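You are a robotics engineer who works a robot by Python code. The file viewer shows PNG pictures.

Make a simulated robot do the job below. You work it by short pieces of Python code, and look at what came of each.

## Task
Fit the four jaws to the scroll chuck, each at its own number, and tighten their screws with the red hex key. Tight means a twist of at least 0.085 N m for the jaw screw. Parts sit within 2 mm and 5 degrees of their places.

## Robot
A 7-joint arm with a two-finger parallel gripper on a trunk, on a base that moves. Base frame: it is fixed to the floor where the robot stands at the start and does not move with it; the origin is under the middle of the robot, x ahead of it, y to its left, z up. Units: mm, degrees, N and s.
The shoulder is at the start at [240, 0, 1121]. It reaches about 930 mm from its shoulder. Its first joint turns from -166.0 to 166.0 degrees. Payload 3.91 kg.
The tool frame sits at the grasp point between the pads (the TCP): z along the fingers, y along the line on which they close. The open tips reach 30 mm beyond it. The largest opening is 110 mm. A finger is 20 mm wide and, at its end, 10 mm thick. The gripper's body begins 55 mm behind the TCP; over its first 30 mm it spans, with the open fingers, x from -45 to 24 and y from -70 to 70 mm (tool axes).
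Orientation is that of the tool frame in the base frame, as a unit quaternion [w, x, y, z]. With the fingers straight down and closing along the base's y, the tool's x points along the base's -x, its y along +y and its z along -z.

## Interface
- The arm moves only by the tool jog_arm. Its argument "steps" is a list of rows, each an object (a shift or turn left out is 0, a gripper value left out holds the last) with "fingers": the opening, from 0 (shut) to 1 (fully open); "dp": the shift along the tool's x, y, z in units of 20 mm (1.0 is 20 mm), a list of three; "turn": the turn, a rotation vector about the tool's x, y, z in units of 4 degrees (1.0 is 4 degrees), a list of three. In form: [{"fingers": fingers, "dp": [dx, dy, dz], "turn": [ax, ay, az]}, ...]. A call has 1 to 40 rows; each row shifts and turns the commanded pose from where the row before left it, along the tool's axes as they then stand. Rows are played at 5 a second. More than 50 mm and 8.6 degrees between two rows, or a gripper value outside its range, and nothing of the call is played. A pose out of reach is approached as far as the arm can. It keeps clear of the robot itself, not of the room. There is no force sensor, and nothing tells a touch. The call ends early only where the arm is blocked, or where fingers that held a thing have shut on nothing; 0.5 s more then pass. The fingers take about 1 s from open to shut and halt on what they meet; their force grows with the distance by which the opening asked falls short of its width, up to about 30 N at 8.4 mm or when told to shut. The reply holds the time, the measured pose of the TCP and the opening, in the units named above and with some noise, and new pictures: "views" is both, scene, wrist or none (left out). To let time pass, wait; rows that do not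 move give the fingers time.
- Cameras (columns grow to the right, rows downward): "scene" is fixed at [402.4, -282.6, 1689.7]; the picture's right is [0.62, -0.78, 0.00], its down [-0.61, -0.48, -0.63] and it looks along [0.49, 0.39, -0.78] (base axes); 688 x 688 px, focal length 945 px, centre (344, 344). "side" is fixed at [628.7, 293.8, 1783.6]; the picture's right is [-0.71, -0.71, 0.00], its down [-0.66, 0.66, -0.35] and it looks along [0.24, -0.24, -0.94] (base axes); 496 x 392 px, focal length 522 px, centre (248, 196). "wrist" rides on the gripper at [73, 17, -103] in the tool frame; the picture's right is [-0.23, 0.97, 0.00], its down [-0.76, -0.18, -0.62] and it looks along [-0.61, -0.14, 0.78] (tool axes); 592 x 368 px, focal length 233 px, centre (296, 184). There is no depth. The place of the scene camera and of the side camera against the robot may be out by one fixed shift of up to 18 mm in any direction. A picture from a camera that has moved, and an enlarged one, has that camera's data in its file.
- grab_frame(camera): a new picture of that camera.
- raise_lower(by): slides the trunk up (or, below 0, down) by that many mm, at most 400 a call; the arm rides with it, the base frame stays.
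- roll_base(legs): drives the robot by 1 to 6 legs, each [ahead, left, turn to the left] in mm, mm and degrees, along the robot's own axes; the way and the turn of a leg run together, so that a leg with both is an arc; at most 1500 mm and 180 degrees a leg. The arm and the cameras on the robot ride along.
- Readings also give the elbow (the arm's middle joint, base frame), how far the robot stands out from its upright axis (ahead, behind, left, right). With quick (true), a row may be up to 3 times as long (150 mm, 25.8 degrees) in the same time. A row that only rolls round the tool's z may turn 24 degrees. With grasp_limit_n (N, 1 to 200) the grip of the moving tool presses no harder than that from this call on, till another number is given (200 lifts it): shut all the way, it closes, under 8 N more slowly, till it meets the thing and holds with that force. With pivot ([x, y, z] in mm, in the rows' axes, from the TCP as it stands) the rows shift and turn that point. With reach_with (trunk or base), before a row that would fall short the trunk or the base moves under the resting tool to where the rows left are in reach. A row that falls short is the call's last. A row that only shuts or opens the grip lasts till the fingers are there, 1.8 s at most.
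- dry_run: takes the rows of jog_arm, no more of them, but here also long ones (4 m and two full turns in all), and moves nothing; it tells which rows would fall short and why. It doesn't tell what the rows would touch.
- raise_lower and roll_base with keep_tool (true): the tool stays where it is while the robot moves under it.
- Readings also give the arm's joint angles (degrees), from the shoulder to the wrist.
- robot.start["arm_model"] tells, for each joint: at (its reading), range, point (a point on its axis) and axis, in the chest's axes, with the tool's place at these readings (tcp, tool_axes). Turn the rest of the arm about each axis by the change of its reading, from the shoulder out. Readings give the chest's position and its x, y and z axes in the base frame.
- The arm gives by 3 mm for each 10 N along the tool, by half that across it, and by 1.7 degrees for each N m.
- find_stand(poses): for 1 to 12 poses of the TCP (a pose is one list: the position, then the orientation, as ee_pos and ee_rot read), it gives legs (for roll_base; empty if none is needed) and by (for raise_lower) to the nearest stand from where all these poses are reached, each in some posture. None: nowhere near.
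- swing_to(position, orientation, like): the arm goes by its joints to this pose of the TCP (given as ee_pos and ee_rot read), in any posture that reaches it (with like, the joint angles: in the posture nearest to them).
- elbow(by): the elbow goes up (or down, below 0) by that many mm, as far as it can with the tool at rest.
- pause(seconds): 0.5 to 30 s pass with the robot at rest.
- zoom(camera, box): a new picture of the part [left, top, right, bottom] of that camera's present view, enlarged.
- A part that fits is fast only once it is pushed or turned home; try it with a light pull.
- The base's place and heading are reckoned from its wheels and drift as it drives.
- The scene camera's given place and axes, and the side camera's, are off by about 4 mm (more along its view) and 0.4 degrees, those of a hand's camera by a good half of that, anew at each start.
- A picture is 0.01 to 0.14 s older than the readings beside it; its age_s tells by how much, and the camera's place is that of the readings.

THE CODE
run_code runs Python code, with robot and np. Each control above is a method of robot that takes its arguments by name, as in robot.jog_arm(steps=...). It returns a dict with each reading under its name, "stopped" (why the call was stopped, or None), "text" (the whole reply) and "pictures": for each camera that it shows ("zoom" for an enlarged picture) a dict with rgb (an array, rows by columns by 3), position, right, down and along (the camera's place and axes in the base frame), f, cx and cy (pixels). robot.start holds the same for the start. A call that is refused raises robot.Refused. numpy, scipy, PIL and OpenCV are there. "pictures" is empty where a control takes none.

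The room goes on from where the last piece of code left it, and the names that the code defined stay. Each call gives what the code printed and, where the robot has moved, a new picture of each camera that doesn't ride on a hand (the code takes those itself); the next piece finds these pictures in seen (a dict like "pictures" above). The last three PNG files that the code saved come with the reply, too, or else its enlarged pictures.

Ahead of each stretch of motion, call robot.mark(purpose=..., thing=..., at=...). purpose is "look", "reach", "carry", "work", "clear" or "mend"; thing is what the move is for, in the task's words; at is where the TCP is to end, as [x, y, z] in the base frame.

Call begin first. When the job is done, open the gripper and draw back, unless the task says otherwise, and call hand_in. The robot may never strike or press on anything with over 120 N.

Request:
begin()

```text
The code runs in /workdir/runs/start0.
time: 0.0
ee_pos: [461.1, -138.2, 1143.7]
ee_rot: [0.0, 0.0, 1.0, 0.0]
opening: 110.0
joint angles: [-37.2, 101.0, 50.0, 134.2, 52.5, 108.6, 72.7]
elbow: [533.0, 189.5, 1212.3]
trunk travel left (down, up): [-636.0, 46.0]
robot x, y, heading: [2.0, -1.3, 0.0]
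stands out: [608.0, 340.0, 340.0, 340.0]
chest position: [140.2, -0.2, 1120.6]
chest axes: [[1.0, 0.0, 0.0], [0.0, 1.0, 0.0], [0.0, 0.0, 1.0]]
at 0 s; pictures: scene, side
```

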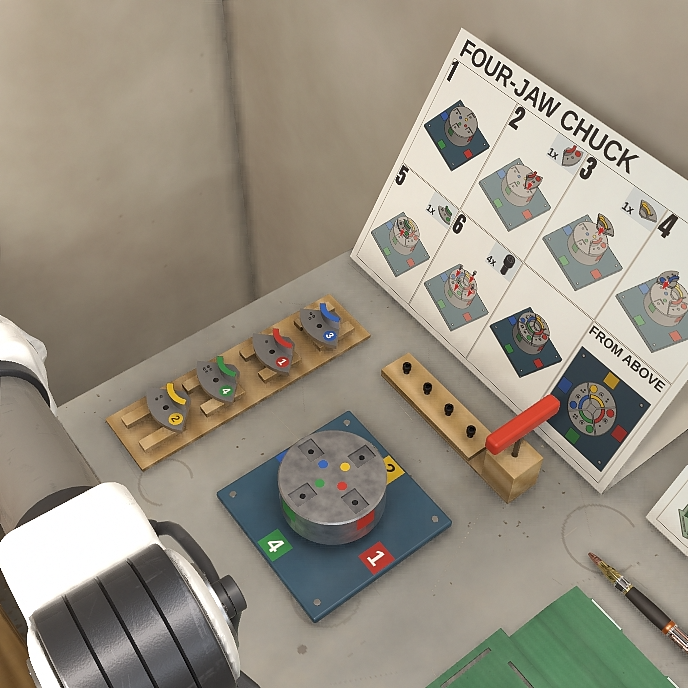

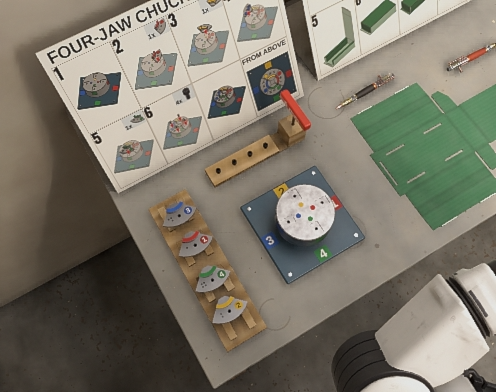

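```python
print(robot.start.keys())
print(robot.start['text'])
print(robot.start['arm_model'])
for k,v in robot.start['pictures'].items():
    print(k,{a:b for a,b in v.items() if a!='rgb'})
from PIL import Image
def Z(cam,box,name=None):
    r=robot.zoom(camera=cam,box=box)
    p=r['pictures']['zoom']
    if name: Image.fromarray(p['rgb']).save(name)
    return p
a=Z('scene',[350,20,688,360],'a.png')
b=Z('scene',[390,230,688,500],'b.png')
c=Z('side',[30,0,310,200],'c.png')
print({a_:b_ for a_,b_ in a.items() if a_!='rgb'},a['rgb'].shape)
```

```text
dict_keys(['stopped', 'text', 'time', 'ee_pos', 'ee_rot', 'opening', 'joint angles', 'elbow', 'trunk travel left (down, up)', 'robot x, y, heading', 'stands out', 'chest position', 'chest axes', 'pictures', 'arm_model'])
time: 0.0
ee_pos: [461.1, -138.2, 1143.7]
ee_rot: [0.0, 0.0, 1.0, 0.0]
opening: 110.0
joint angles: [-37.2, 101.0, 50.0, 134.2, 52.5, 108.6, 72.7]
elbow: [533.0, 189.5, 1212.3]
trunk travel left (down, up): [-636.0, 46.0]
robot x, y, heading: [2.0, -1.3, 0.0]
stands out: [608.0, 340.0, 340.0, 340.0]
chest position: [140.2, -0.2, 1120.6]
chest axes: [[1.0, 0.0, 0.0], [0.0, 1.0, 0.0], [0.0, 0.0, 1.0]]
{'at': [-37.24, 101.04, 49.97, 134.15, 52.48, 108.64, 72.68], 'range': [[-164.0, 164.0], [-66.0, 124.0], [-147.0, 147.0], [2.0, 147.0], [-164.0, 164.0], [-115.0, 115.0], [-172.0, 172.0]], 'point': [[100.0, 0.0, 100.0], [100.0, 0.0, 0.0], [184.4, 64.2, 20.7], [394.2, 189.7, 91.2], [390.4, 83.7, 148.4], [321.4, -137.7, 226.6], [321.4, -137.7, 156.6]], 'axis': [[0.0, 0.0, -1.0], [0.6052, -0.7961, 0.0], [0.7813, 0.594, 0.1915], [0.506, -0.4233, -0.7515], [-0.2821, -0.9046, 0.3196], [0.9546, -0.2977, 0.0], [0.0, 0.0, -1.0]], 'slides': [False, False, False, False, False, False, False], 'tcp': [321.4, -137.7, 21.6], 'tool_axes':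 [[-1.0, 0.0, 0.0], [0.0, 1.0, 0.0], [0.0, 0.0, -1.0]]}
scene {'position': array([ 402.4, -282.6, 1689.7]), 'right': array([ 0.6229, -0.7823,  0.    ]), 'down': array([-0.6086, -0.4847, -0.6282]), 'along': array([ 0.4914,  0.3913, -0.778 ]), 'f': 945.1, 'cx': 344.0, 'cy': 344.0, 'age_s': 0.047}
wrist {'position': array([ 386.8, -121.9, 1245. ]), 'right': array([0.229 , 0.9734, 0.    ]), 'down': array([ 0.7618, -0.1793,  0.6226]), 'along': array([ 0.606 , -0.1426, -0.7826]), 'f': 232.9, 'cx': 296.0, 'cy': 184.0, 'age_s': 0.044}
side {'position': array([ 628.7,  293.8, 1783.6]), 'right': array([-0.7086, -0.7056,  0.    ]), 'down': array([-0.6621,  0.6649, -0.3457]), 'along': array([ 0.2439, -0.2449, -0.9383]), 'f': 521.6, 'cx': 248.0, 'cy': 196.0, 'age_s': 0.025}
{'position': array([ 402.4, -282.6, 1689.7]), 'right': array([ 0.6229, -0.7823,  0.    ]), 'down': array([-0.6086, -0.4847, -0.6282]), 'along': array([ 0.4914,  0.3913, -0.778 ]), 'f': 1912.5, 'cx': -8.1, 'cy': 655.6, 'age_s': 0.047} (688, 688, 3)
at 0 s; pictures: a.png, b.png, c.png
```

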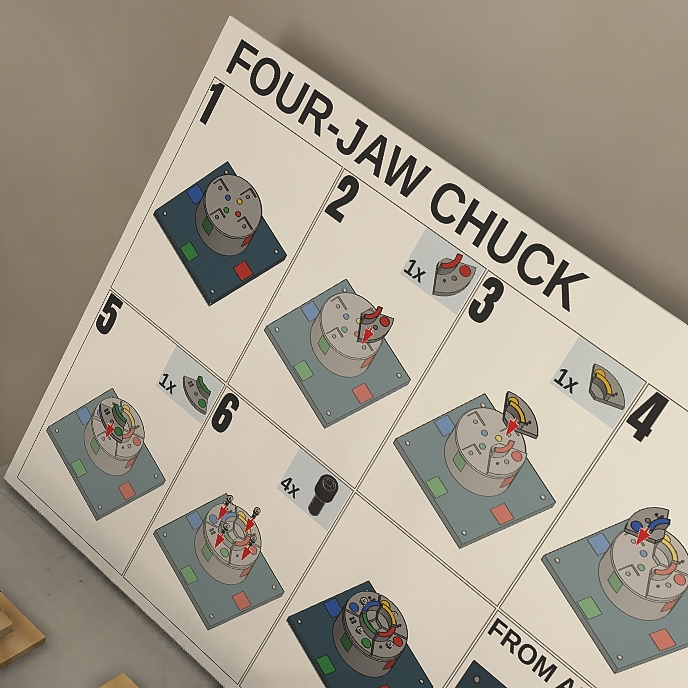

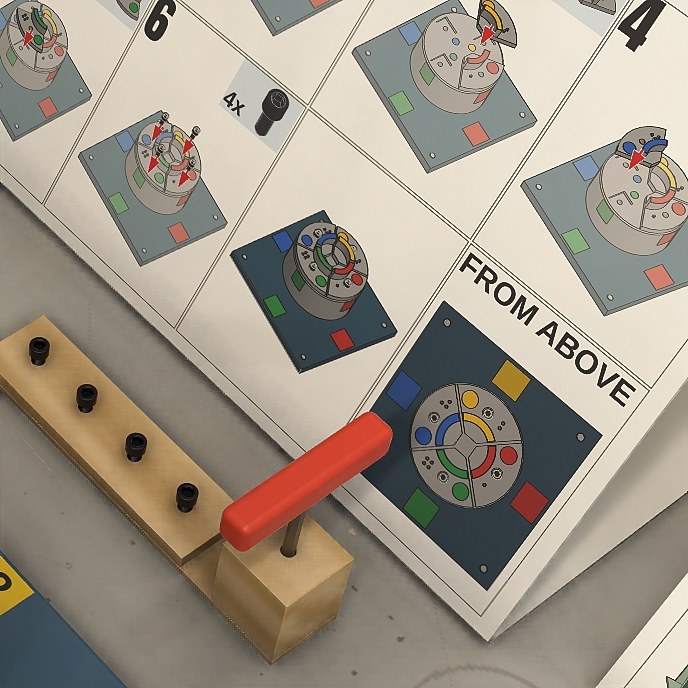

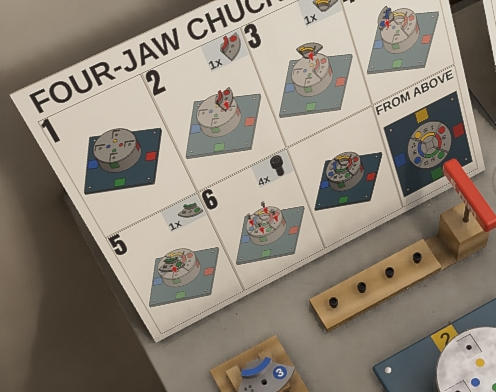

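```python
a=Z('scene',[265,415,405,555],'a.png')
b=Z('scene',[130,340,260,470],'b.png')
c=Z('scene',[240,280,370,410],'c.png')
```

```text
at 0 s; pictures: a.png, b.png, c.png
```

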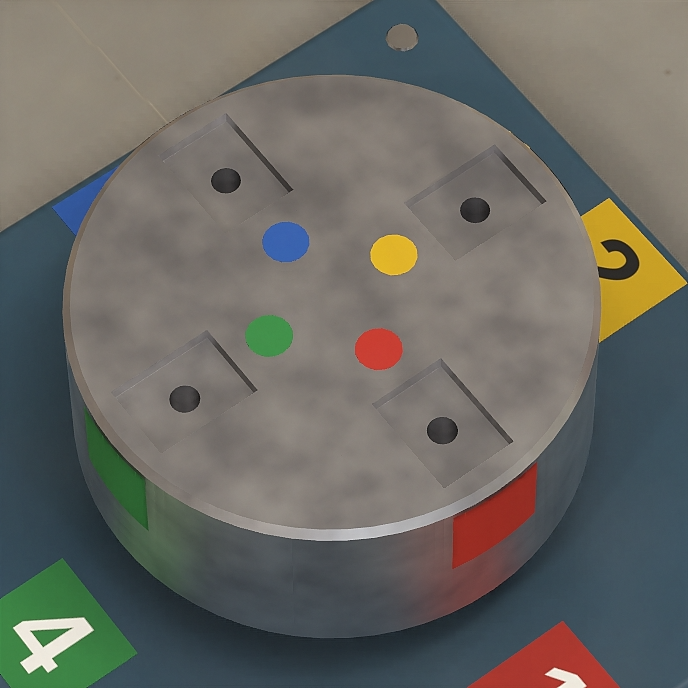

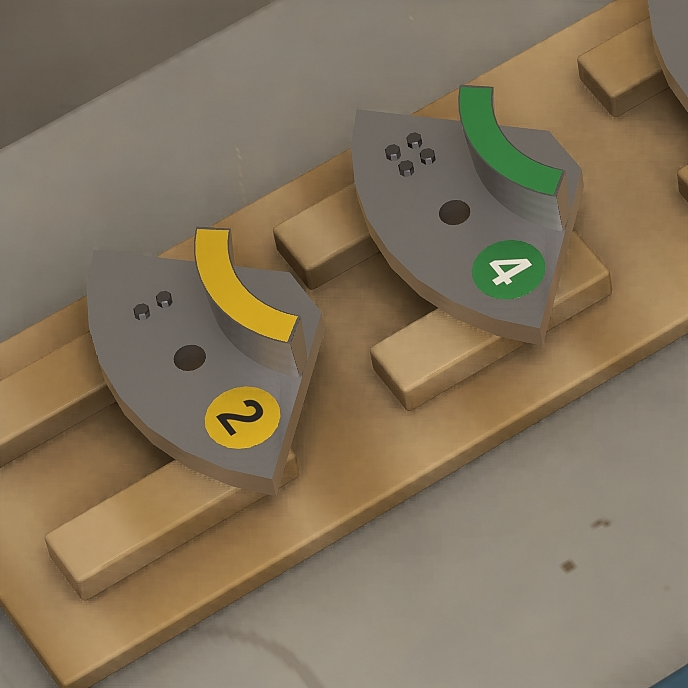

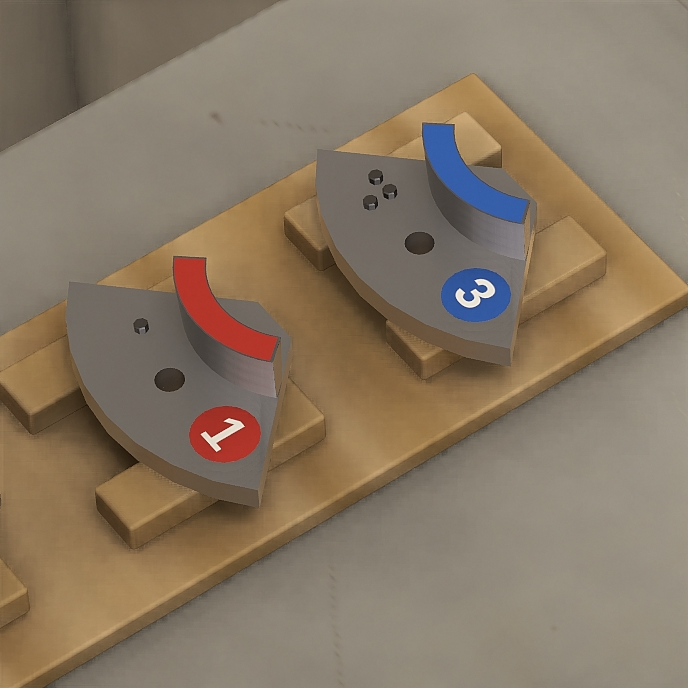

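```python
a=Z('scene',[535,345,655,465],'a.png')
b=Z('scene',[485,125,600,240],'b.png')
c=Z('scene',[555,180,670,295],'c.png')
```

```text
at 0 s; pictures: a.png, b.png, c.png
```

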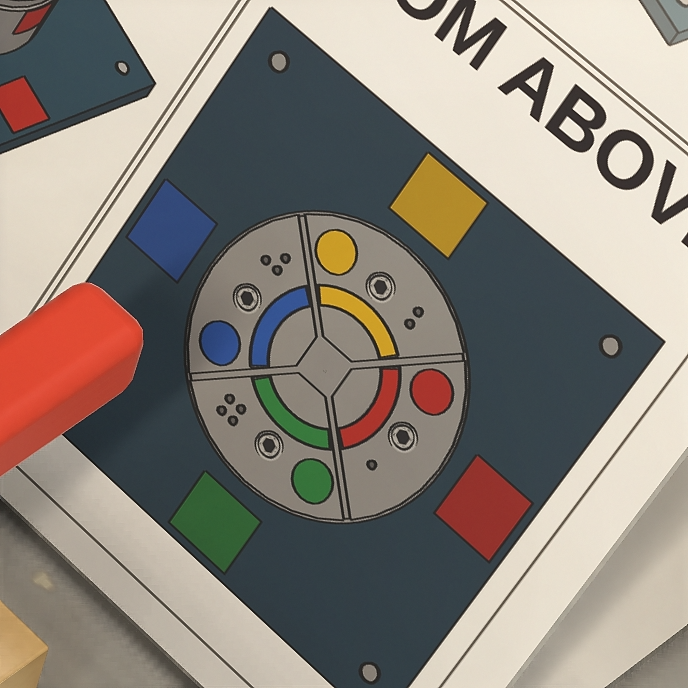

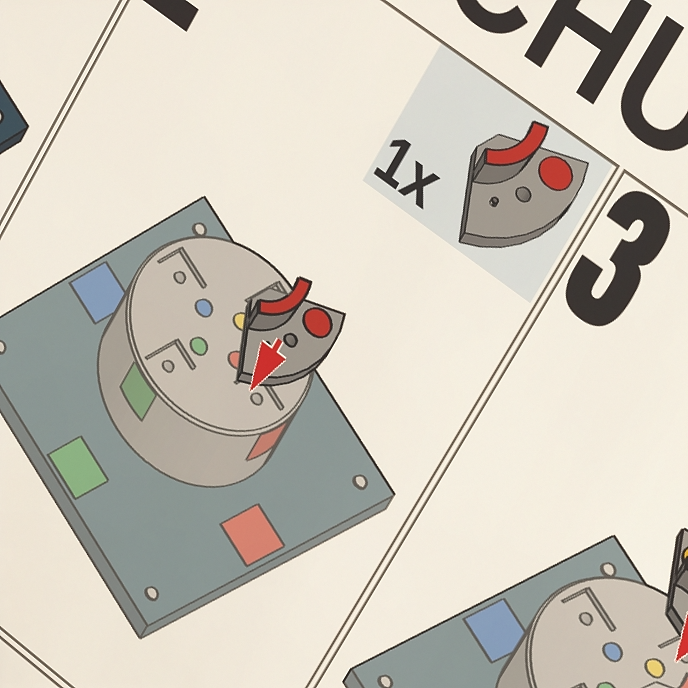

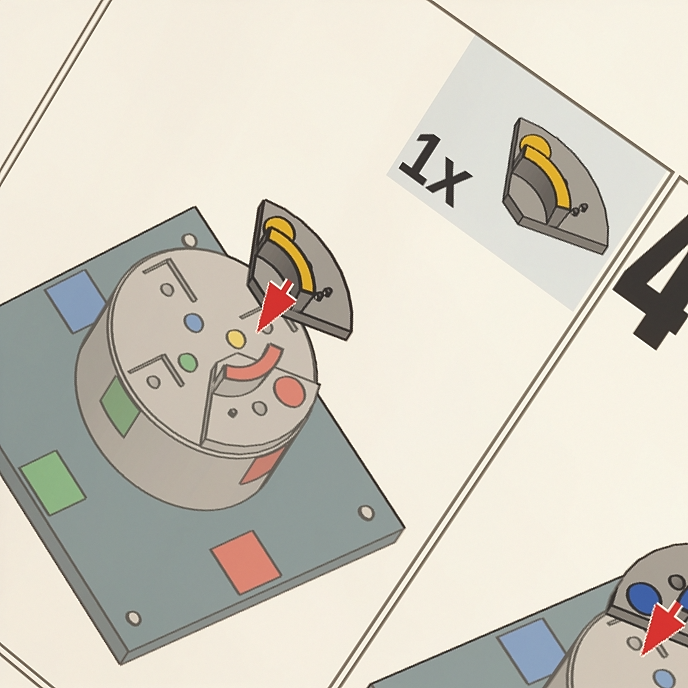

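```python
a=Z('side',[260,175,360,254],'a.png')
b=Z('side',[145,190,245,269],'b.png')
c=Z('side',[175,255,275,334],'c.png')
```

```text
at 0 s; pictures: a.png, b.png, c.png
```

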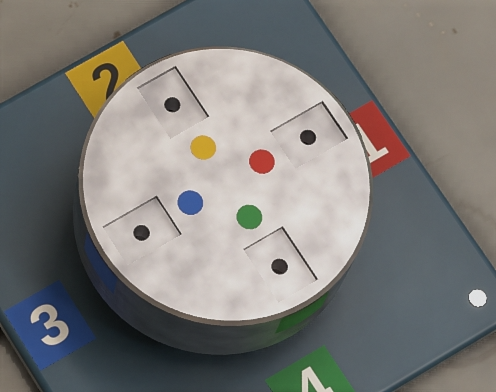

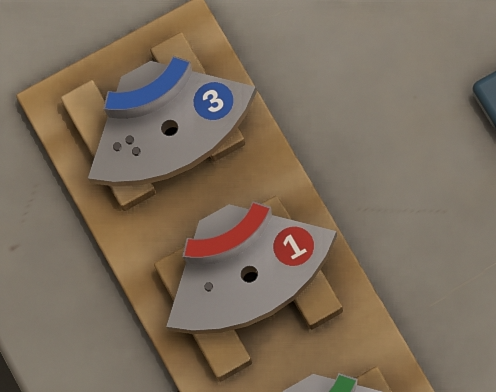

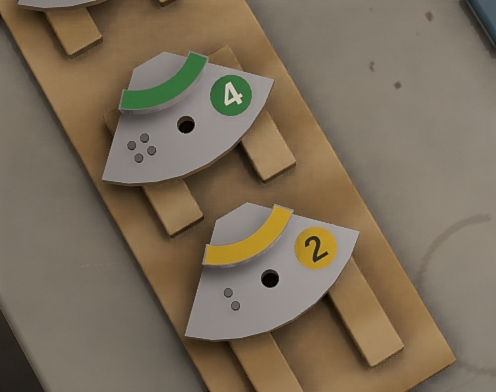

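```python
a=Z('scene',[380,345,495,460],'a.png')
b=Z('scene',[455,385,575,505],'b.png')
c=Z('side',[200,80,320,195],'c.png')
```

```text
at 0 s; pictures: a.png, b.png, c.png
```

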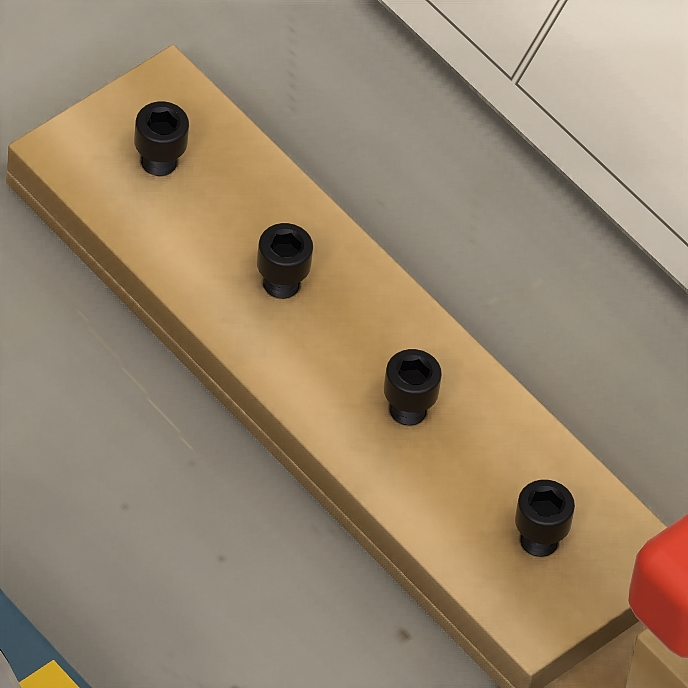

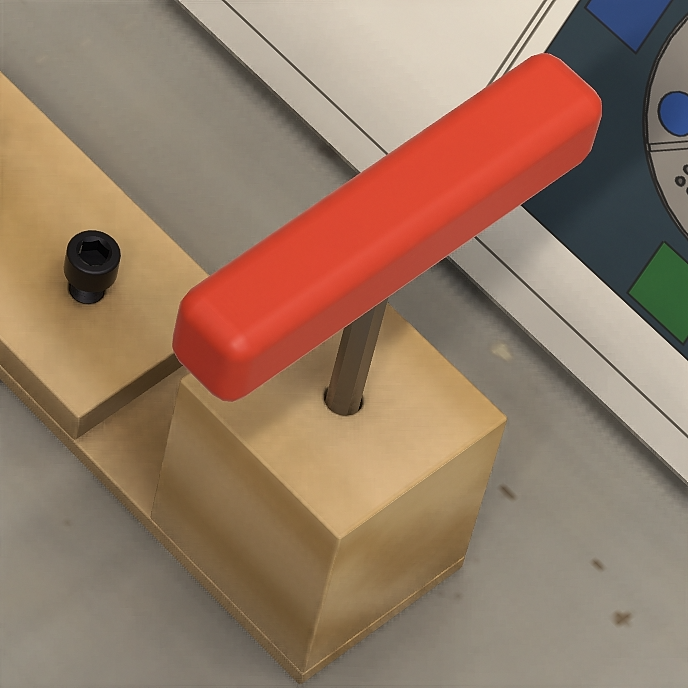

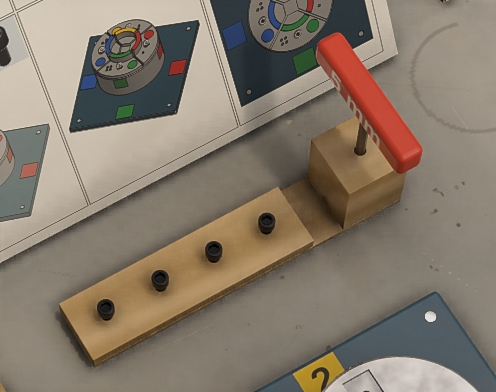

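```python
r=robot.grab_frame(camera='wrist'); w=r['pictures']['wrist']; Image.fromarray(w['rgb']).resize((1184,736),Image.LANCZOS).save('a.png')
b=Z('scene',[420,235,535,350],'b.png')
c=Z('scene',[480,295,580,395],'c.png')
print(r['text'])
```

```text
taken
at 0 s; pictures: a.png, b.png, c.png
```

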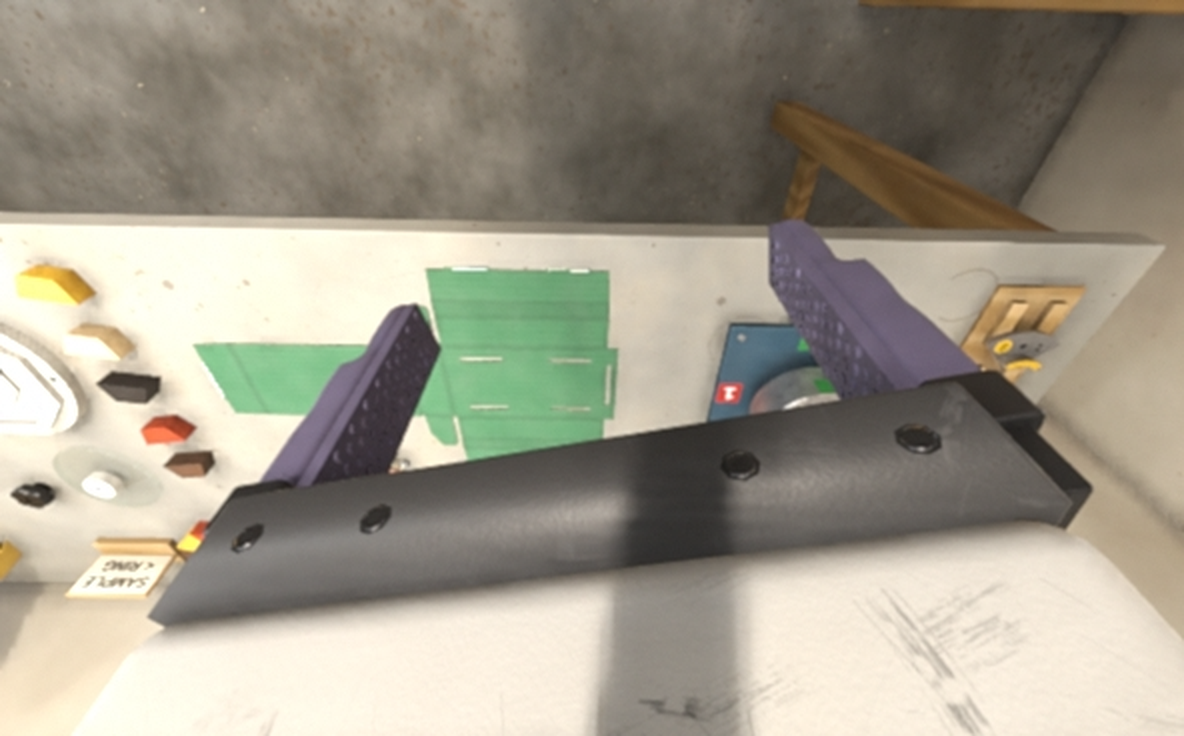

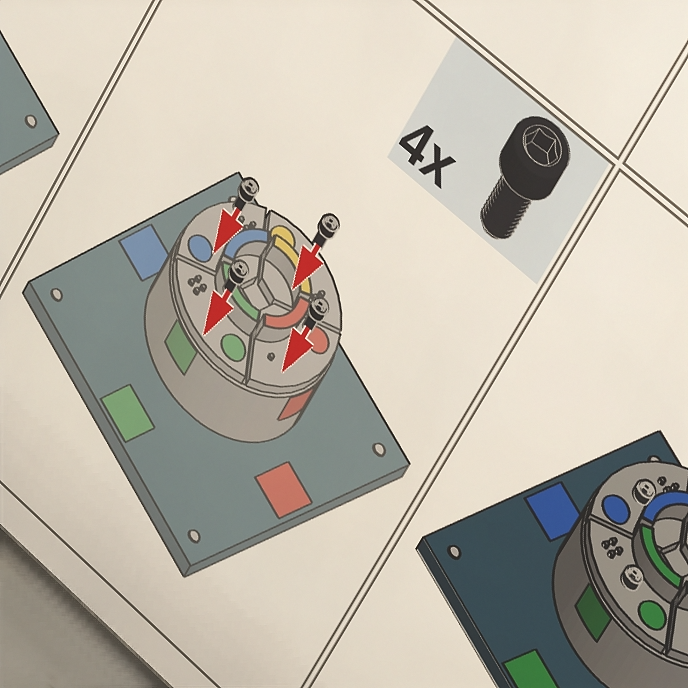

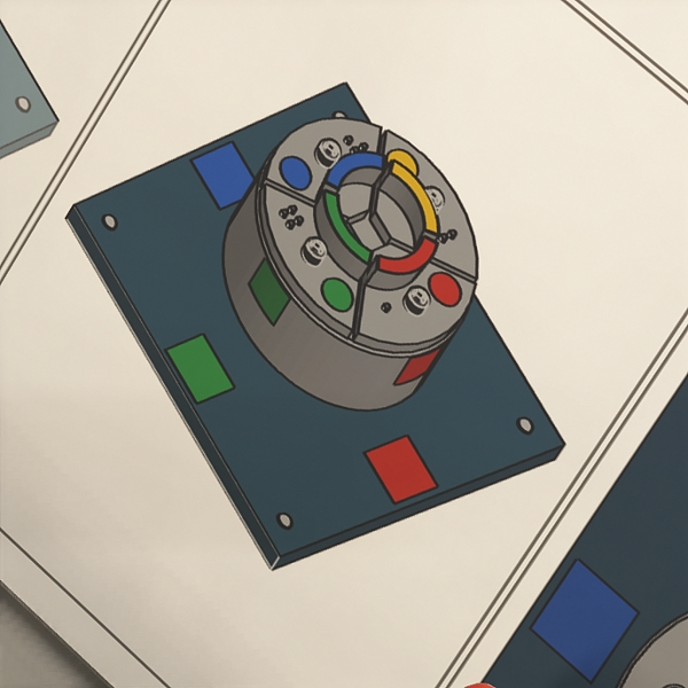

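```python
import cv2, pickle
from scipy import ndimage as ndi
from scipy.spatial.transform import Rotation as Rot
from scipy.optimize import least_squares
np.set_printoptions(precision=2,suppress=True,linewidth=150)
P0=robot.start['pictures']
def Rm(p):
    M=np.array([p['right'],p['down'],p['along']],float).T
    u,s,vt=np.linalg.svd(M); return u@vt
def nrm(p,uv): return np.array([(uv[0]-p['cx'])/p['f'],(uv[1]-p['cy'])/p['f']])
def ray(p,uv):
    n=nrm(p,uv); d=Rm(p)@np.array([n[0],n[1],1]); return np.array(p['position'],float),d/np.linalg.norm(d)
def tri(rays):
    A=np.zeros((3,3));b=np.zeros(3)
    for o,d in rays:
        M=np.eye(3)-np.outer(d,d);A+=M;b+=M@o
    x=np.linalg.solve(A,b)
    return x,[np.linalg.norm(np.cross(x-o,d)) for o,d in rays]
S={}
S['chuck']=Z('scene',[265,415,405,555]);S['j24']=Z('scene',[130,340,260,470]);S['j13']=Z('scene',[240,280,370,410]);S['scr']=Z('scene',[380,345,495,460]);S['key']=Z('scene',[455,385,575,505])
D={}
D['chuck']=Z('side',[260,175,360,254]);D['j13']=Z('side',[145,190,245,269]);D['j24']=Z('side',[175,255,275,334]);D['scr']=Z('side',[200,80,320,195])
def blob(p,uv,tol=35,R=60):
    im=cv2.GaussianBlur(p['rgb'].astype(np.float32),(0,0),0.8)
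    u,v=int(uv[0]),int(uv[1]); c=np.median(im[v-2:v+3,u-2:u+3].reshape(-1,3),0)
    m=np.linalg.norm(im-c,axis=2)<tol
    yy,xx=np.mgrid[:m.shape[0],:m.shape[1]]; m&=((xx-u)**2+(yy-v)**2<R*R)
    l,n=ndi.label(m); m=ndi.binary_fill_holes(l==l[v,u])
    return np.array([xx[m].mean()+.5,yy[m].mean()+.5]),m.sum()
def dark(p,uv,R=25,fr=0.5):
    g=cv2.GaussianBlur(p['rgb'].astype(np.float32).mean(2),(0,0),0.8)
    yy,xx=np.mgrid[:g.shape[0],:g.shape[1]]; rr=np.hypot(xx-uv[0],yy-uv[1])
    bg=np.median(g[(rr>R*0.9)&(rr<R)]); fg=np.percentile(g[rr<R*0.35],90)
    m=(g<fg+(bg-fg)*fr)&(rr<R); l,n=ndi.label(m); m=ndi.binary_fill_holes(l==l[int(uv[1]),int(uv[0])])
    return np.array([xx[m].mean()+.5,yy[m].mean()+.5]),m.sum()
F={}
for nm,s,d in [('dotB',(286,242),(190,202)),('dotY',(394,255),(203,147)),('dotR',(379,349),(262,161)),('dotG',(269,336),(249,216))]:
    a,na=blob(S['chuck'],s,50);b,nb=blob(D['chuck'],d,70);F[nm]=(nrm(S['chuck'],a),nrm(D['chuck'],b)); print(nm,a,b,na,nb,*tri([ray(S['chuck'],a),ray(D['chuck'],b)]))
for nm,s,d in [('h3',(226,181),(141,233)),('h2',(475,210),(172,104)),('h1',(442,430),(308,137)),('h4',(184,399),(280,266))]:
    a,na=dark(S['chuck'],s,24);b,nb=dark(D['chuck'],d,14);F[nm]=(nrm(S['chuck'],a),nrm(D['chuck'],b)); print(nm,a,b,na,nb,*tri([ray(S['chuck'],a),ray(D['chuck'],b)]))
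for nm,k,s,d in [('j1','j13',(170,380),(249,274)),('j3','j13',(419,243),(170,128)),('j2','j24',(190,358),(270,278)),('j4','j24',(455,212),(186,125))]:
    a,na=dark(S[k],s,24);b,nb=dark(D[k],d,15);F[nm]=(nrm(S[k],a),nrm(D[k],b)); print(nm,a,b,na,nb,*tri([ray(S[k],a),ray(D[k],b)]))
for nm,a,b in [('s1',(162,122),(105.5,307)),('s2',(286,245),(160,278)),('s3',(413,372),(213.5,249)),('s4',(546,503),(267,220.5))]:
    print(nm,*tri([ray(S['scr'],a),ray(D['scr'],b)]))
for k in S: print(k,S[k]['f'],S[k]['cx'],S[k]['cy'],S[k]['position'])
for k in D: print(k,D[k]['f'],D[k]['cx'],D[k]['cy'],D[k]['position'])
```

```text
dotB [285.82 242.03] [190.4  202.79] 1492 472 [765.35  31.03 913.46] [np.float64(0.8045542506959362), np.float64(0.8045542506959458)]
dotY [393.93 254.94] [203.26 147.59] 1453 463 [776.17  12.7  913.52] [np.float64(0.821458727187304), np.float64(0.821458727187126)]
dotR [378.81 349.26] [261.84 161.62] 1542 451 [757.85   1.88 913.57] [np.float64(0.782916216087514), np.float64(0.7829162160874543)]
dotG [268.9  335.87] [249.37 217.09] 1614 463 [747.02  20.24 913.52] [np.float64(0.7732921005335197), np.float64(0.7732921005333597)]
h3 [226.1  180.75] [141.56 232.96] 600 202 [770.41  50.46 910.32] [np.float64(0.8308646558593452), np.float64(0.8308646558592638)]
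h2 [475.07 210.37] [172.35 104.84] 606 187 [795.57   7.68 910.56] [np.float64(0.8852451427777647), np.float64(0.8852451427776684)]
h1 [442.55 430.65] [308.12 137.34] 676 190 [752.8  -17.58 910.71] [np.float64(0.7261975762511276), np.float64(0.7261975762509965)]
h4 [184.85 399.16] [279.6  266.54] 677 200 [727.63  25.18 910.43] [np.float64(0.7224450582310397), np.float64(0.7224450582309899)]
j1 [169.72 379.88] [249.4  274.26] 583 229 [867.53 189.2  862.26] [np.float64(1.27458648865404), np.float64(1.2745864886540308)]
j3 [419.74 243.18] [169.71 128.03] 542 214 [929.64 171.79 862.38] [np.float64(1.41063282731889), np.float64(1.4106328273189561)]
j2 [189.76 357.93] [270.03 278.75] 664 245 [739.44 227.88 861.87] [np.float64(0.9838545089982493), np.float64(0.9838545089979837)]
j4 [454.66 212.52] [186.04 124.7 ] 625 229 [799.45 211.13 862.14] [np.float64(1.1269396056976428), np.float64(1.1269396056977286)]
s1 [943.2   57.91 866.8 ] [np.float64(1.3653187560939817), np.float64(1.3653187560940392)]
s2 [934.36  23.88 866.77] [np.float64(1.2299791002594866), np.float64(1.2299791002593445)]
s3 [925.56 -10.03 866.87] [np.float64(1.3024266693175035), np.float64(1.3024266693177284)]
s4 [916.54 -44.11 867.33] [np.float64(1.145368574067996), np.float64(1.1453685740681867)]
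chuck 4644.6 388.2 -348.9 [ 402.4 -282.6 1689.7]
j24 5001.9 1132.6 21.2 [ 402.4 -282.6 1689.7]
j13 5001.9 550.4 338.7 [ 402.4 -282.6 1689.7]
scr 5654.4 -215.4 -6.0 [ 402.4 -282.6 1689.7]
key 5418.8 -636.4 -235.1 [ 402.4 -282.6 1689.7]
chuck 2587.2 -59.5 104.2 [ 628.7  293.8 1783.6]
j13 2587.2 510.9 29.8 [ 628.7  293.8 1783.6]
j24 2587.2 362.1 -292.6 [ 628.7  293.8 1783.6]
scr 1778.0 207.1 395.4 [ 628.7  293.8 1783.6]
at 0 s; pictures: 026_zoom.png, 027_zoom.png, 028_zoom.png
```

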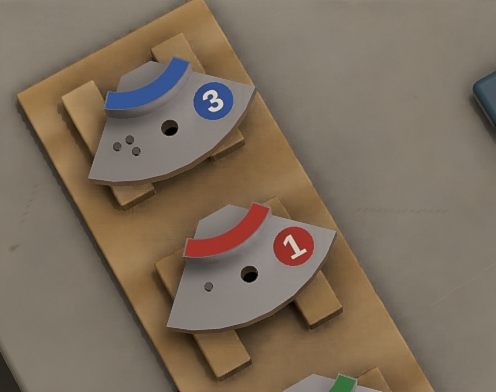

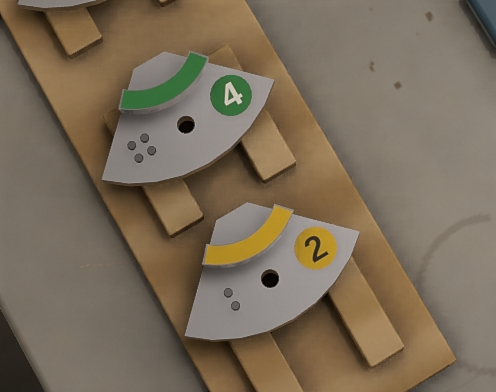

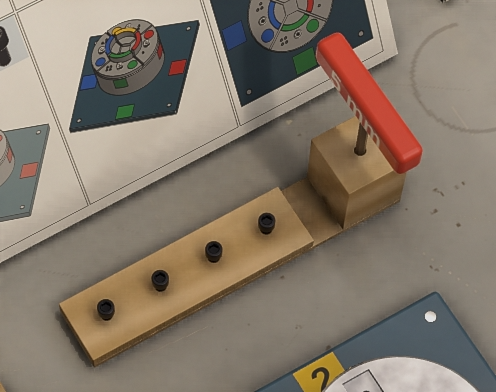

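```python
def T2(k,a,b,kd=None):
    x,e=tri([ray(S[k],a),ray(D[kd or k],b)]);return x,round(float(e[0]),2)
pts={'2':('j24',[((196,229),(203,265)),((230,229),(207,246)),((297,316),(276,205)),((292,343),(294,210)),((92,249),(185,335)),((274,480),(359,232)),((290,272),(216,220))]),
'4':('j24',[((460,86),(120,110)),((493,87),(124,91)),((563,170),(191,52)),((556,196),(209,57)),((357,109),(102,180)),((543,330),(273,80)),((549,130),(133,69))]),
'1':('j13',[((173,257),(184,258)),((206,258),(187,239)),((279,337),(253,203)),((275,362),(270,208)),((69,282),(166,326)),((259,490),(335,231)),((258,301),(198,220))]),
'3':('j13',[((422,123),(105,110)),((454,124),(108,92)),((529,201),(173,57)),((525,224),(189,62)),((317,149),(88,179)),((511,349),(255,88))])}
for j,(k,l) in pts.items():
    X=[T2(k,a,b) for a,b in l]
    print(j);[print('  ',*x) for x in X]
    d=X[5][0]-X[4][0];print('  chord',np.linalg.norm(d),np.degrees(np.arctan2(d[1],d[0])))
    d=X[3][0]-X[0][0];print('  rib outer chord',np.linalg.norm(d),np.degrees(np.arctan2(d[1],d[0])))
    d=X[2][0]-X[1][0];print('  rib inner chord',np.linalg.norm(d),np.degrees(np.arctan2(d[1],d[0])))
print('key hole',T2('key',(344,402),(360,151),'scr'))
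print('block corner',T2('key',(183,381),(351,194),'scr'))
print('handle near end top',T2('key',(212,318),(409,153),'scr'))
print('handle far end top',T2('key',(570,78),(330,38),'scr'))
sc,sd=P0['scene'],P0['side']
for nm,a,b in [('card BL',(350,255),(119,193)),('card BR',(602,492),(304,96)),('card TL',(462,28),(36,53)),('plate c1',(217,491),(290,283)),('plate c2',(316,619),(366,235)),('plate c3',(452,521),(306,166)),('plate c4',(349,410),(241,208)),('rack',(142,470),(267,327))]:
    print(nm,*tri([ray(sc,a),ray(sd,b)]))
a=Z('wrist',[130,130,260,250],'a.png');b=Z('wrist',[360,95,500,215],'b.png')
```

```text
2
   [757.72 241.91 874.47] 1.01
   [761.61 236.34 874.86] 0.77
   [754.32 209.69 876.03] 1.04
   [748.98 206.3  875.37] 0.76
   [746.24 262.45 862.66] 1.31
   [729.04 194.17 861.21] 0.8
   [767.48 227.09 861.97] 1.12
  chord 70.43154722168332 -104.13611568075646
  rib outer chord 36.67607772927653 -103.78764818498551
  rib inner chord 27.64731289860983 -105.29235596463839
4
   [817.55 225.09 875.14] 0.93
   [821.47 219.44 875.36] 0.9
   [814.49 193.08 875.92] 1.08
   [808.72 189.77 875.79] 1.03
   [806.4  245.87 862.07] 1.07
   [789.41 177.53 860.69] 0.9
   [827.6  210.65 861.93] 1.19
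  chord 70.4342902534375 -103.96350449382805
  rib outer chord 36.411966086710024 -104.03672611601795
  rib inner chord 27.274260281905423 -104.83814910841414
1
   [885.49 203.2  875.37] 1.11
   [889.89 197.64 875.17] 1.24
   [882.87 171.4  875.44] 1.12
   [877.47 168.15 874.71] 0.93
   [874.71 223.97 861.93] 1.54
   [857.28 155.63 861.9 ] 1.25
   [895.79 188.6  862.28] 1.54
  chord 70.53509345443547 -104.30804406852634
  rib outer chord 35.965147840378535 -102.87591976878474
  rib inner chord 27.158401919845726 -104.990695005711
3
   [947.47 185.66 875.87] 1.26
   [951.88 180.19 875.6 ] 1.38
   [945.03 153.85 875.41] 1.4
   [939.69 150.83 874.81] 1.25
   [936.5  206.65 862.26] 1.41
   [918.99 138.25 861.98] 1.11
  chord 70.60098462532648 -104.35680704221616
  rib outer chord 35.70376342091217 -102.58187471870839
  rib inner chord 27.213227815306396 -104.59411968711257
key hole (array([ 901.68, -102.57,  892.88]), 1.04)
block corner (array([886.58, -78.85, 894.63]), 0.76)
handle near end top (array([863.2 , -91.71, 955.45]), 1.35)
handle far end top (array([ 939.94, -112.51,  955.94]), 1.28)
card BL [1048.03  220.53  852.09] [np.float64(1.4399518068578097), np.float64(1.4399518068579487)]
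card BR [ 943.77 -185.18  851.63] [np.float64(0.03878200255037591), np.float64(0.03878200255051479)]
card TL [1195.16  182.9  1109.99] [np.float64(2.6559978480046986), np.float64(2.6559978480046578)]
plate c1 [699.49 116.71 859.06] [np.float64(0.16369359244807657), np.float64(0.16369359244819134)]
plate c2 [660.07 -46.3  857.68] [np.float64(1.513219088497837), np.float64(1.5132190884977172)]
plate c3 [837.   -80.57 828.62] [np.float64(3.2010680059440735), np.float64(3.201068005944175)]
plate c4 [862.99  77.22 852.67] [np.float64(0.04089665648875224), np.float64(0.04089665648878075)]
rack [674.68 199.69 847.34] [np.float64(1.4491182007334567), np.float64(1.449118200733483)]
at 0 s; pictures: a.png, b.png
```

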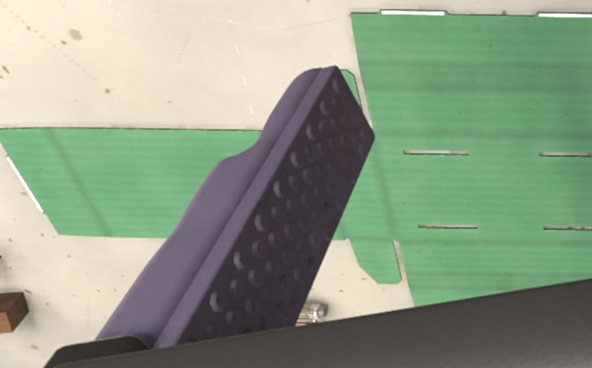

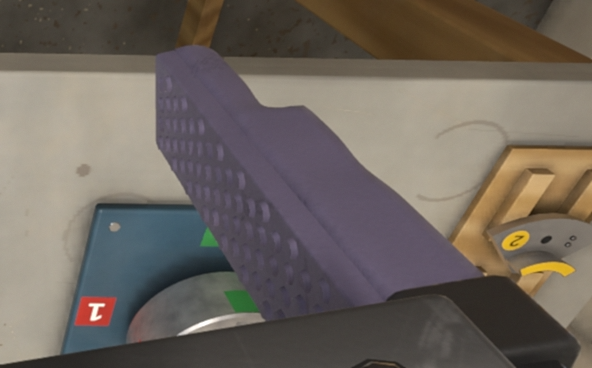

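```python
st=robot.start
def q2R(q): return Rot.from_quat([q[1],q[2],q[3],q[0]]).as_matrix()
def R2q(R):
    q=Rot.from_matrix(R).as_quat(); return [float(q[3]),float(q[0]),float(q[1]),float(q[2])]
RD=np.diag([-1.,1,-1])
def Ry(psi): return Rot.from_euler('z',psi,degrees=True).as_matrix()@RD
p0=np.array(st['ee_pos']);R0=q2R(st['ee_rot'])
print(a['position'],R0.T@(a['position']-p0),R0.T@Rm(a))
for p,uv,y in [(a,(336,66),-55),(a,(375,136),-55),(b,(156,54),55),(b,(157,145),55),(a,(163,348),-55),(a,(296,325),-55)]:
    o,d=ray(p,uv);o=np.array([73,17,-103.]);d=R0.T@d;t=(y-o[1])/d[1];print(o+t*d)
def row(pa,Ra,pb,Rb,f=None):
    r={'dp':[float(v) for v in Ra.T@(np.array(pb)-pa)/20],'turn':[float(v) for v in Rot.from_matrix(Ra.T@Rb).as_rotvec(degrees=True)/4]}
    if f is not None:r['fingers']=float(f)
    return r
for nm,p,psi in [('j3',(942,168,895),75.5),('j3hi',(942,168,980),75.5),('j1',(880,186,895),-104.5),('j1hi',(880,186,980),-104.5),('s1',(943,58,890),-14.5),('s1hi',(943,58,980),-14.5),('key',(902,-102,1050),-14.5)]:
    r=robot.dry_run(steps=[row(p0,R0,p,Ry(psi))]);print(nm,r['text'])
poses=[[942,168,895]+R2q(Ry(75.5)),[942,168,980]+R2q(Ry(75.5)),[943,58,980]+R2q(Ry(-14.5)),[902,-102,1050]+R2q(Ry(-14.5)),[727,25,1050]+R2q(Ry(-14.5))]
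print(robot.find_stand(poses=poses))
```

```text
[ 386.8 -121.9 1245. ] [  74.3   16.3 -101.3] [[-0.23 -0.76 -0.61]
 [ 0.97 -0.18 -0.14]
 [-0.   -0.62  0.78]]
[ 11.66 -55.    26.03]
[ -7.16 -55.    26.47]
[10.99 55.   28.39]
[-8.36 55.   27.65]
[ 13.1  -55.   -46.28]
[ -7.58 -55.   -26.35]
j3 every row is in reach
j3hi every row is in reach
j1 would fall short: row 1 (row 1: joint 6, 7 at its end (1 is at the shoulder); short by 300.0 mm and 54.0 degrees; another posture of the arm reaches the last pose; with reach_with the robot looks for a place from which the rows are in reach)
j1hi would fall short: row 1 (row 1: joint 6, 7 at its end (1 is at the shoulder); short by 282.0 mm and 53.0 degrees; another posture of the arm reaches the last pose; with reach_with the robot looks for a place from which the rows are in reach)
s1 would fall short: row 1 (row 1: joint 7 at its end (1 is at the shoulder); short by 29.0 mm and 1.0 degrees; another posture of the arm reaches the last pose; with reach_with the robot looks for a place from which the rows are in reach)
s1hi would fall short: row 1 (row 1: joint 7 at its end (1 is at the shoulder); short by 32.0 mm and 1.0 degrees; another posture of the arm reaches the last pose; with reach_with the robot looks for a place from which the rows are in reach)
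key every row is in reach
{'stopped': None, 'text': 'legs: [[150.0, 0.0, 0.0]]\nby: 0.0', 'legs': [[150.0, 0.0, 0.0]], 'by': 0.0, 'pictures': {}}
at 0 s; pictures: scene, side
```

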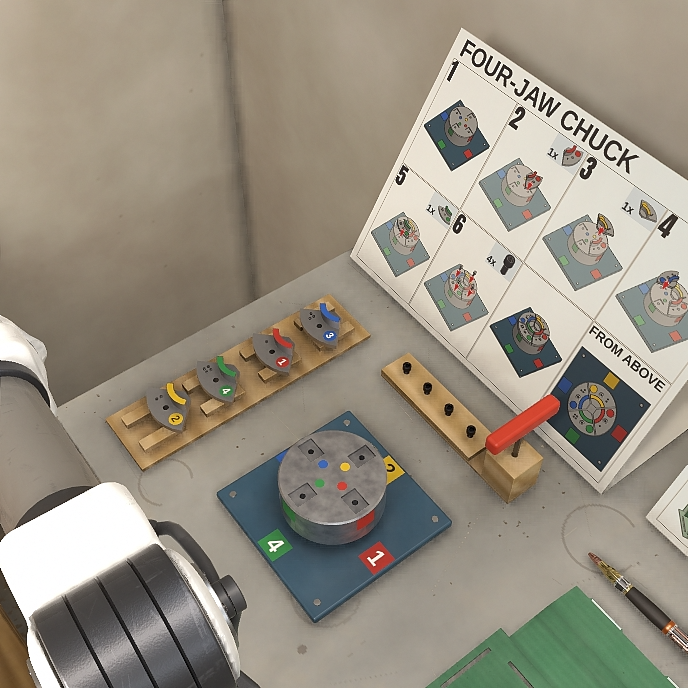

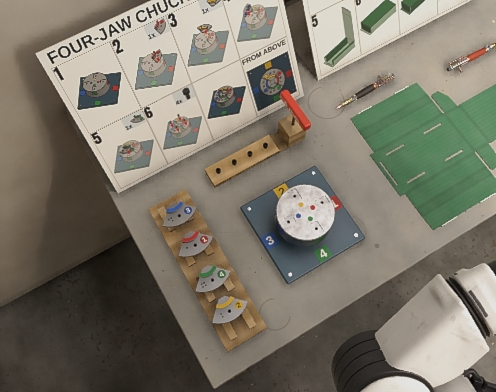

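```python
AM=st['arm_model']
def fk(q,chest=np.array([140.2,-0.2,1120.6])):
    R=np.eye(3);t=np.zeros(3);pts=[]
    for i in range(7):
        ax=np.array(AM['axis'][i]);ax/=np.linalg.norm(ax);pt=np.array(AM['point'][i])
        pts.append(R@pt+t+chest)
        Ri=Rot.from_rotvec(ax*np.radians(q[i]-AM['at'][i])).as_matrix()
        t=R@(pt-Ri@pt)+t;R=R@Ri
    return R@np.array(AM['tcp'])+t+chest,R@np.array(AM['tool_axes']).T,np.array(pts)
def ik(p,R,q,chest):
    q=np.array(q,float)
    def err(q):
        a,B,_=fk(q,chest);return np.r_[p-a,Rot.from_matrix(R@B.T).as_rotvec()*300]
    for it in range(30):
        e=err(q)
        if np.linalg.norm(e)<0.05:break
        J=np.array([(e-err(q+np.eye(7)[i]*0.01))/0.01 for i in range(7)]).T
        q+=np.clip(J.T@np.linalg.solve(J@J.T+0.05*np.eye(6),e),-8,8)
    return q,np.linalg.norm(e)
for dx in (0,100,150):
    ch=np.array([140.2+dx,-0.2,1120.6]);q=np.array(AM['at']);pp=p0+[dx,0,0];ps=0
    print('dx',dx)
    for nm,p,psi in [('j1',(880,186,895),75.5),('c1',(756,-5,955),165.5),('j2',(752,225,895),75.5),('c2',(783,11,955),255.5),('j3',(942,168,895),165.5+90),('j3hi',(942,168,975),165.5+90),('c3',(767,38,955),165.5),('s1',(943,58,890),75.5),('s1hi',(943,58,980),75.5),('key',(902,-102,1050),165.5),('k4',(727,25,1060),165.5)]:
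        p=np.array(p,float)
        for s in np.linspace(0,1,15)[1:]:
            q,e=ik(pp+(p-pp)*s,Ry(ps+(psi-ps)*s),q,ch)
        pp,ps=p,psi
        print(' ',nm,psi,q.round(0),round(e,1),fk(q,ch)[2][3].round(0))
def onz(p,uv,z):
    o,d=ray(p,uv);return o+d*(z-o[2])/d[2]
print([onz(sd,uv,846) for uv in [(216,387),(496,227),(108,186)]])
```

```text
dx 0
  j1 75.5 [-44.  82.  78.  57. 104.  95.  93.] 0.0 [ 521.  223. 1075.]
  c1 165.5 [-45.  74.  69. 100. 104. 112. -34.] 0.0 [ 509.  225. 1031.]
  j2 75.5 [-68.  77.  79.  90. 104. 100.  85.] 0.0 [ 405.  312. 1044.]
  c2 255.5 [ -35.   60.   49.   94.  125.  127. -111.] 0.0 [521. 162. 961.]
  j3 255.5 [-21.  82.  51.  19. 130.  94. -69.] 0.0 [ 587.  101. 1095.]
  j3hi 255.5 [-18.  91.  50.  11. 129.  98. -66.] 0.6 [ 591.   84. 1150.]
  c3 165.5 [-44.  65.  59.  97. 114. 121. -25.] 0.0 [501. 212. 988.]
  s1 75.5 [-22.  81.  70.  37. 111.  95.  92.] 0.0 [ 584.  103. 1078.]
  s1hi 75.5 [-21.  89.  68.  35. 109. 101.  93.] 0.0 [ 588.   98. 1126.]
  key 165.5 [-13.  89.  60.  50. 111. 112. -18.] 0.0 [ 598.   51. 1132.]
  k4 165.5 [-43.  74.  53. 102. 101. 129. -35.] 0.0 [ 517.  220. 1044.]
dx 100
  j1 75.5 [-62.  77.  80.  87. 103.  99.  81.] 0.0 [ 539.  294. 1049.]
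  c1 165.5 [-55.  69.  71. 121. 100. 117. -46.] 0.0 [ 564.  259. 1003.]
  j2 75.5 [-83.  73.  81. 110. 103. 104.  80.] 0.0 [ 418.  339. 1022.]
  c2 255.5 [ -42.   51.   50.  115.  121.  136. -121.] 0.0 [578. 176. 912.]
  j3 255.5 [-43.  64.  53.  72. 129. 112. -87.] 0.0 [602. 209. 984.]
  j3hi 255.5 [-42.  71.  49.  71. 125. 119. -88.] 0.0 [ 618.  212. 1026.]
  c3 165.5 [-55.  60.  62. 118. 108. 127. -35.] 0.0 [551. 242. 954.]
  s1 75.5 [-42.  74.  73.  77. 110. 102.  74.] 0.0 [ 621.  209. 1031.]
  s1hi 75.5 [-41.  81.  68.  77. 105. 109.  73.] 0.0 [ 632.  209. 1077.]
  key 165.5 [-25.  81.  58.  83. 105. 120. -37.] 0.0 [ 678.  124. 1083.]
  k4 165.5 [-49.  69.  50. 121.  89. 134. -50.] 0.0 [ 585.  244. 1015.]
dx 150
  j1 75.5 [-69.  76.  80.  98. 103. 101.  78.] 0.0 [ 548.  315. 1037.]
  c1 165.5 [-59.  68.  71. 130.  97. 118. -51.] 0.0 [592. 272. 994.]
  j2 75.5 [-91.  72.  82. 119. 103. 105.  79.] 0.0 [ 422.  344. 1012.]
  c2 255.5 [ -46.   48.   52.  125.  116.  140. -127.] 0.0 [606. 183. 895.]
  j3 255.5 [-51.  60.  55.  85. 127. 117. -91.] 0.0 [616. 231. 957.]
  j3hi 255.5 [-48.  67.  50.  85. 122. 123. -93.] 0.0 [636. 236. 999.]
  c3 165.5 [-59.  57.  63. 128. 105. 129. -41.] 0.0 [576. 252. 940.]
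  s1 75.5 [-49.  71.  74.  91. 109. 105.  68.] 0.0 [ 640.  238. 1014.]
  s1hi 75.5 [-47.  78.  68.  90. 103. 112.  67.] 0.0 [ 655.  238. 1060.]
  key 165.5 [-29.  79.  58.  95. 100. 122. -45.] 0.0 [ 717.  147. 1069.]
  k4 165.5 [-53.  69.  50. 130.  81. 134. -58.] 0.0 [ 618.  258. 1011.]
[array([668.27, 330.63, 846.  ]), array([ 499.3, -235.1,  846. ]), array([1078.33,  225.07,  846.  ])]
at 0 s; pictures: none, as the robot has not moved
```

```python
for i in range(6):
    r=robot.grab_frame(camera='wrist');w=r['pictures']['wrist'];print(w['position'],['%.4f'%v for v in w['right']],['%.4f'%v for v in w['along']])
print(r.keys())
for i in range(3):
    r=robot.grab_frame(camera='scene');w=r['pictures']['scene'];print(w['position'],['%.4f'%v for v in w['right']])
W0a=Z('wrist',[470,140,570,202],'a.png');W0b=Z('wrist',[330,140,430,202],'b.png');W0c=Z('wrist',[205,125,325,200],'c.png')
```

```text
[ 386.8 -121.9 1245. ] ['0.2290', '0.9734', '0.0000'] ['0.6060', '-0.1426', '-0.7826']
[ 386.8 -121.9 1245. ] ['0.2290', '0.9734', '0.0000'] ['0.6060', '-0.1426', '-0.7826']
[ 386.8 -121.9 1245. ] ['0.2290', '0.9734', '0.0000'] ['0.6060', '-0.1426', '-0.7826']
[ 386.8 -121.9 1245. ] ['0.2290', '0.9734', '0.0000'] ['0.6060', '-0.1426', '-0.7826']
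[ 386.8 -121.9 1245. ] ['0.2290', '0.9734', '0.0000'] ['0.6060', '-0.1426', '-0.7826']
[ 386.8 -121.9 1245. ] ['0.2290', '0.9734', '0.0000'] ['0.6060', '-0.1426', '-0.7826']
dict_keys(['stopped', 'text', 'taken', 'pictures'])
[ 402.4 -282.6 1689.7] ['0.6229', '-0.7823', '0.0000']
[ 402.4 -282.6 1689.7] ['0.6229', '-0.7823', '0.0000']
[ 402.4 -282.6 1689.7] ['0.6229', '-0.7823', '0.0000']
at 0 s; pictures: a.png, b.png, c.png
```

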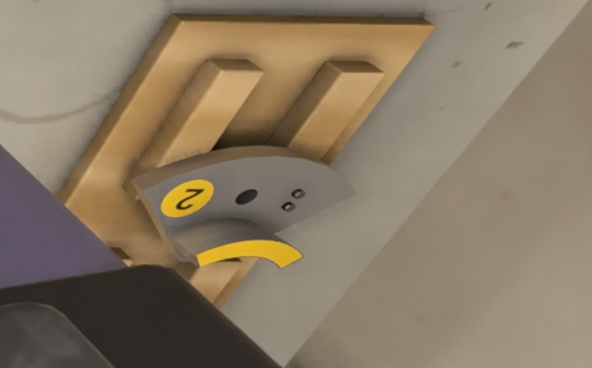

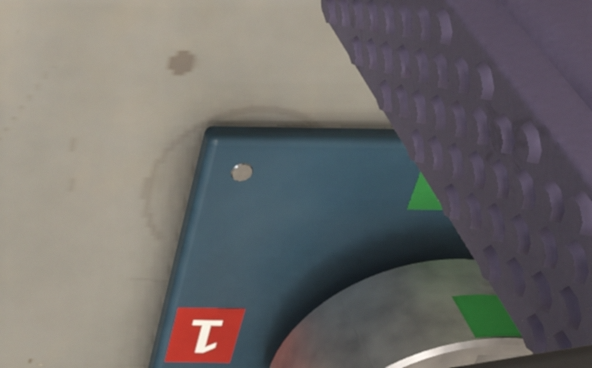

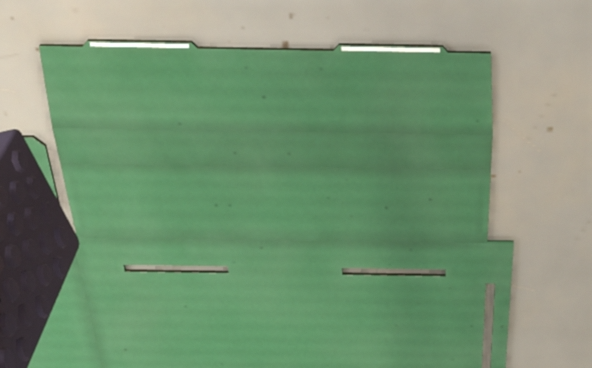

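```python
S['plate']=Z('scene',[210,395,460,645],'a.png');D['plate']=Z('side',[225,160,385,286],'b.png');D['green']=Z('side',[340,100,496,230],'c.png')
```

```text
at 0 s; pictures: a.png, b.png, c.png
```

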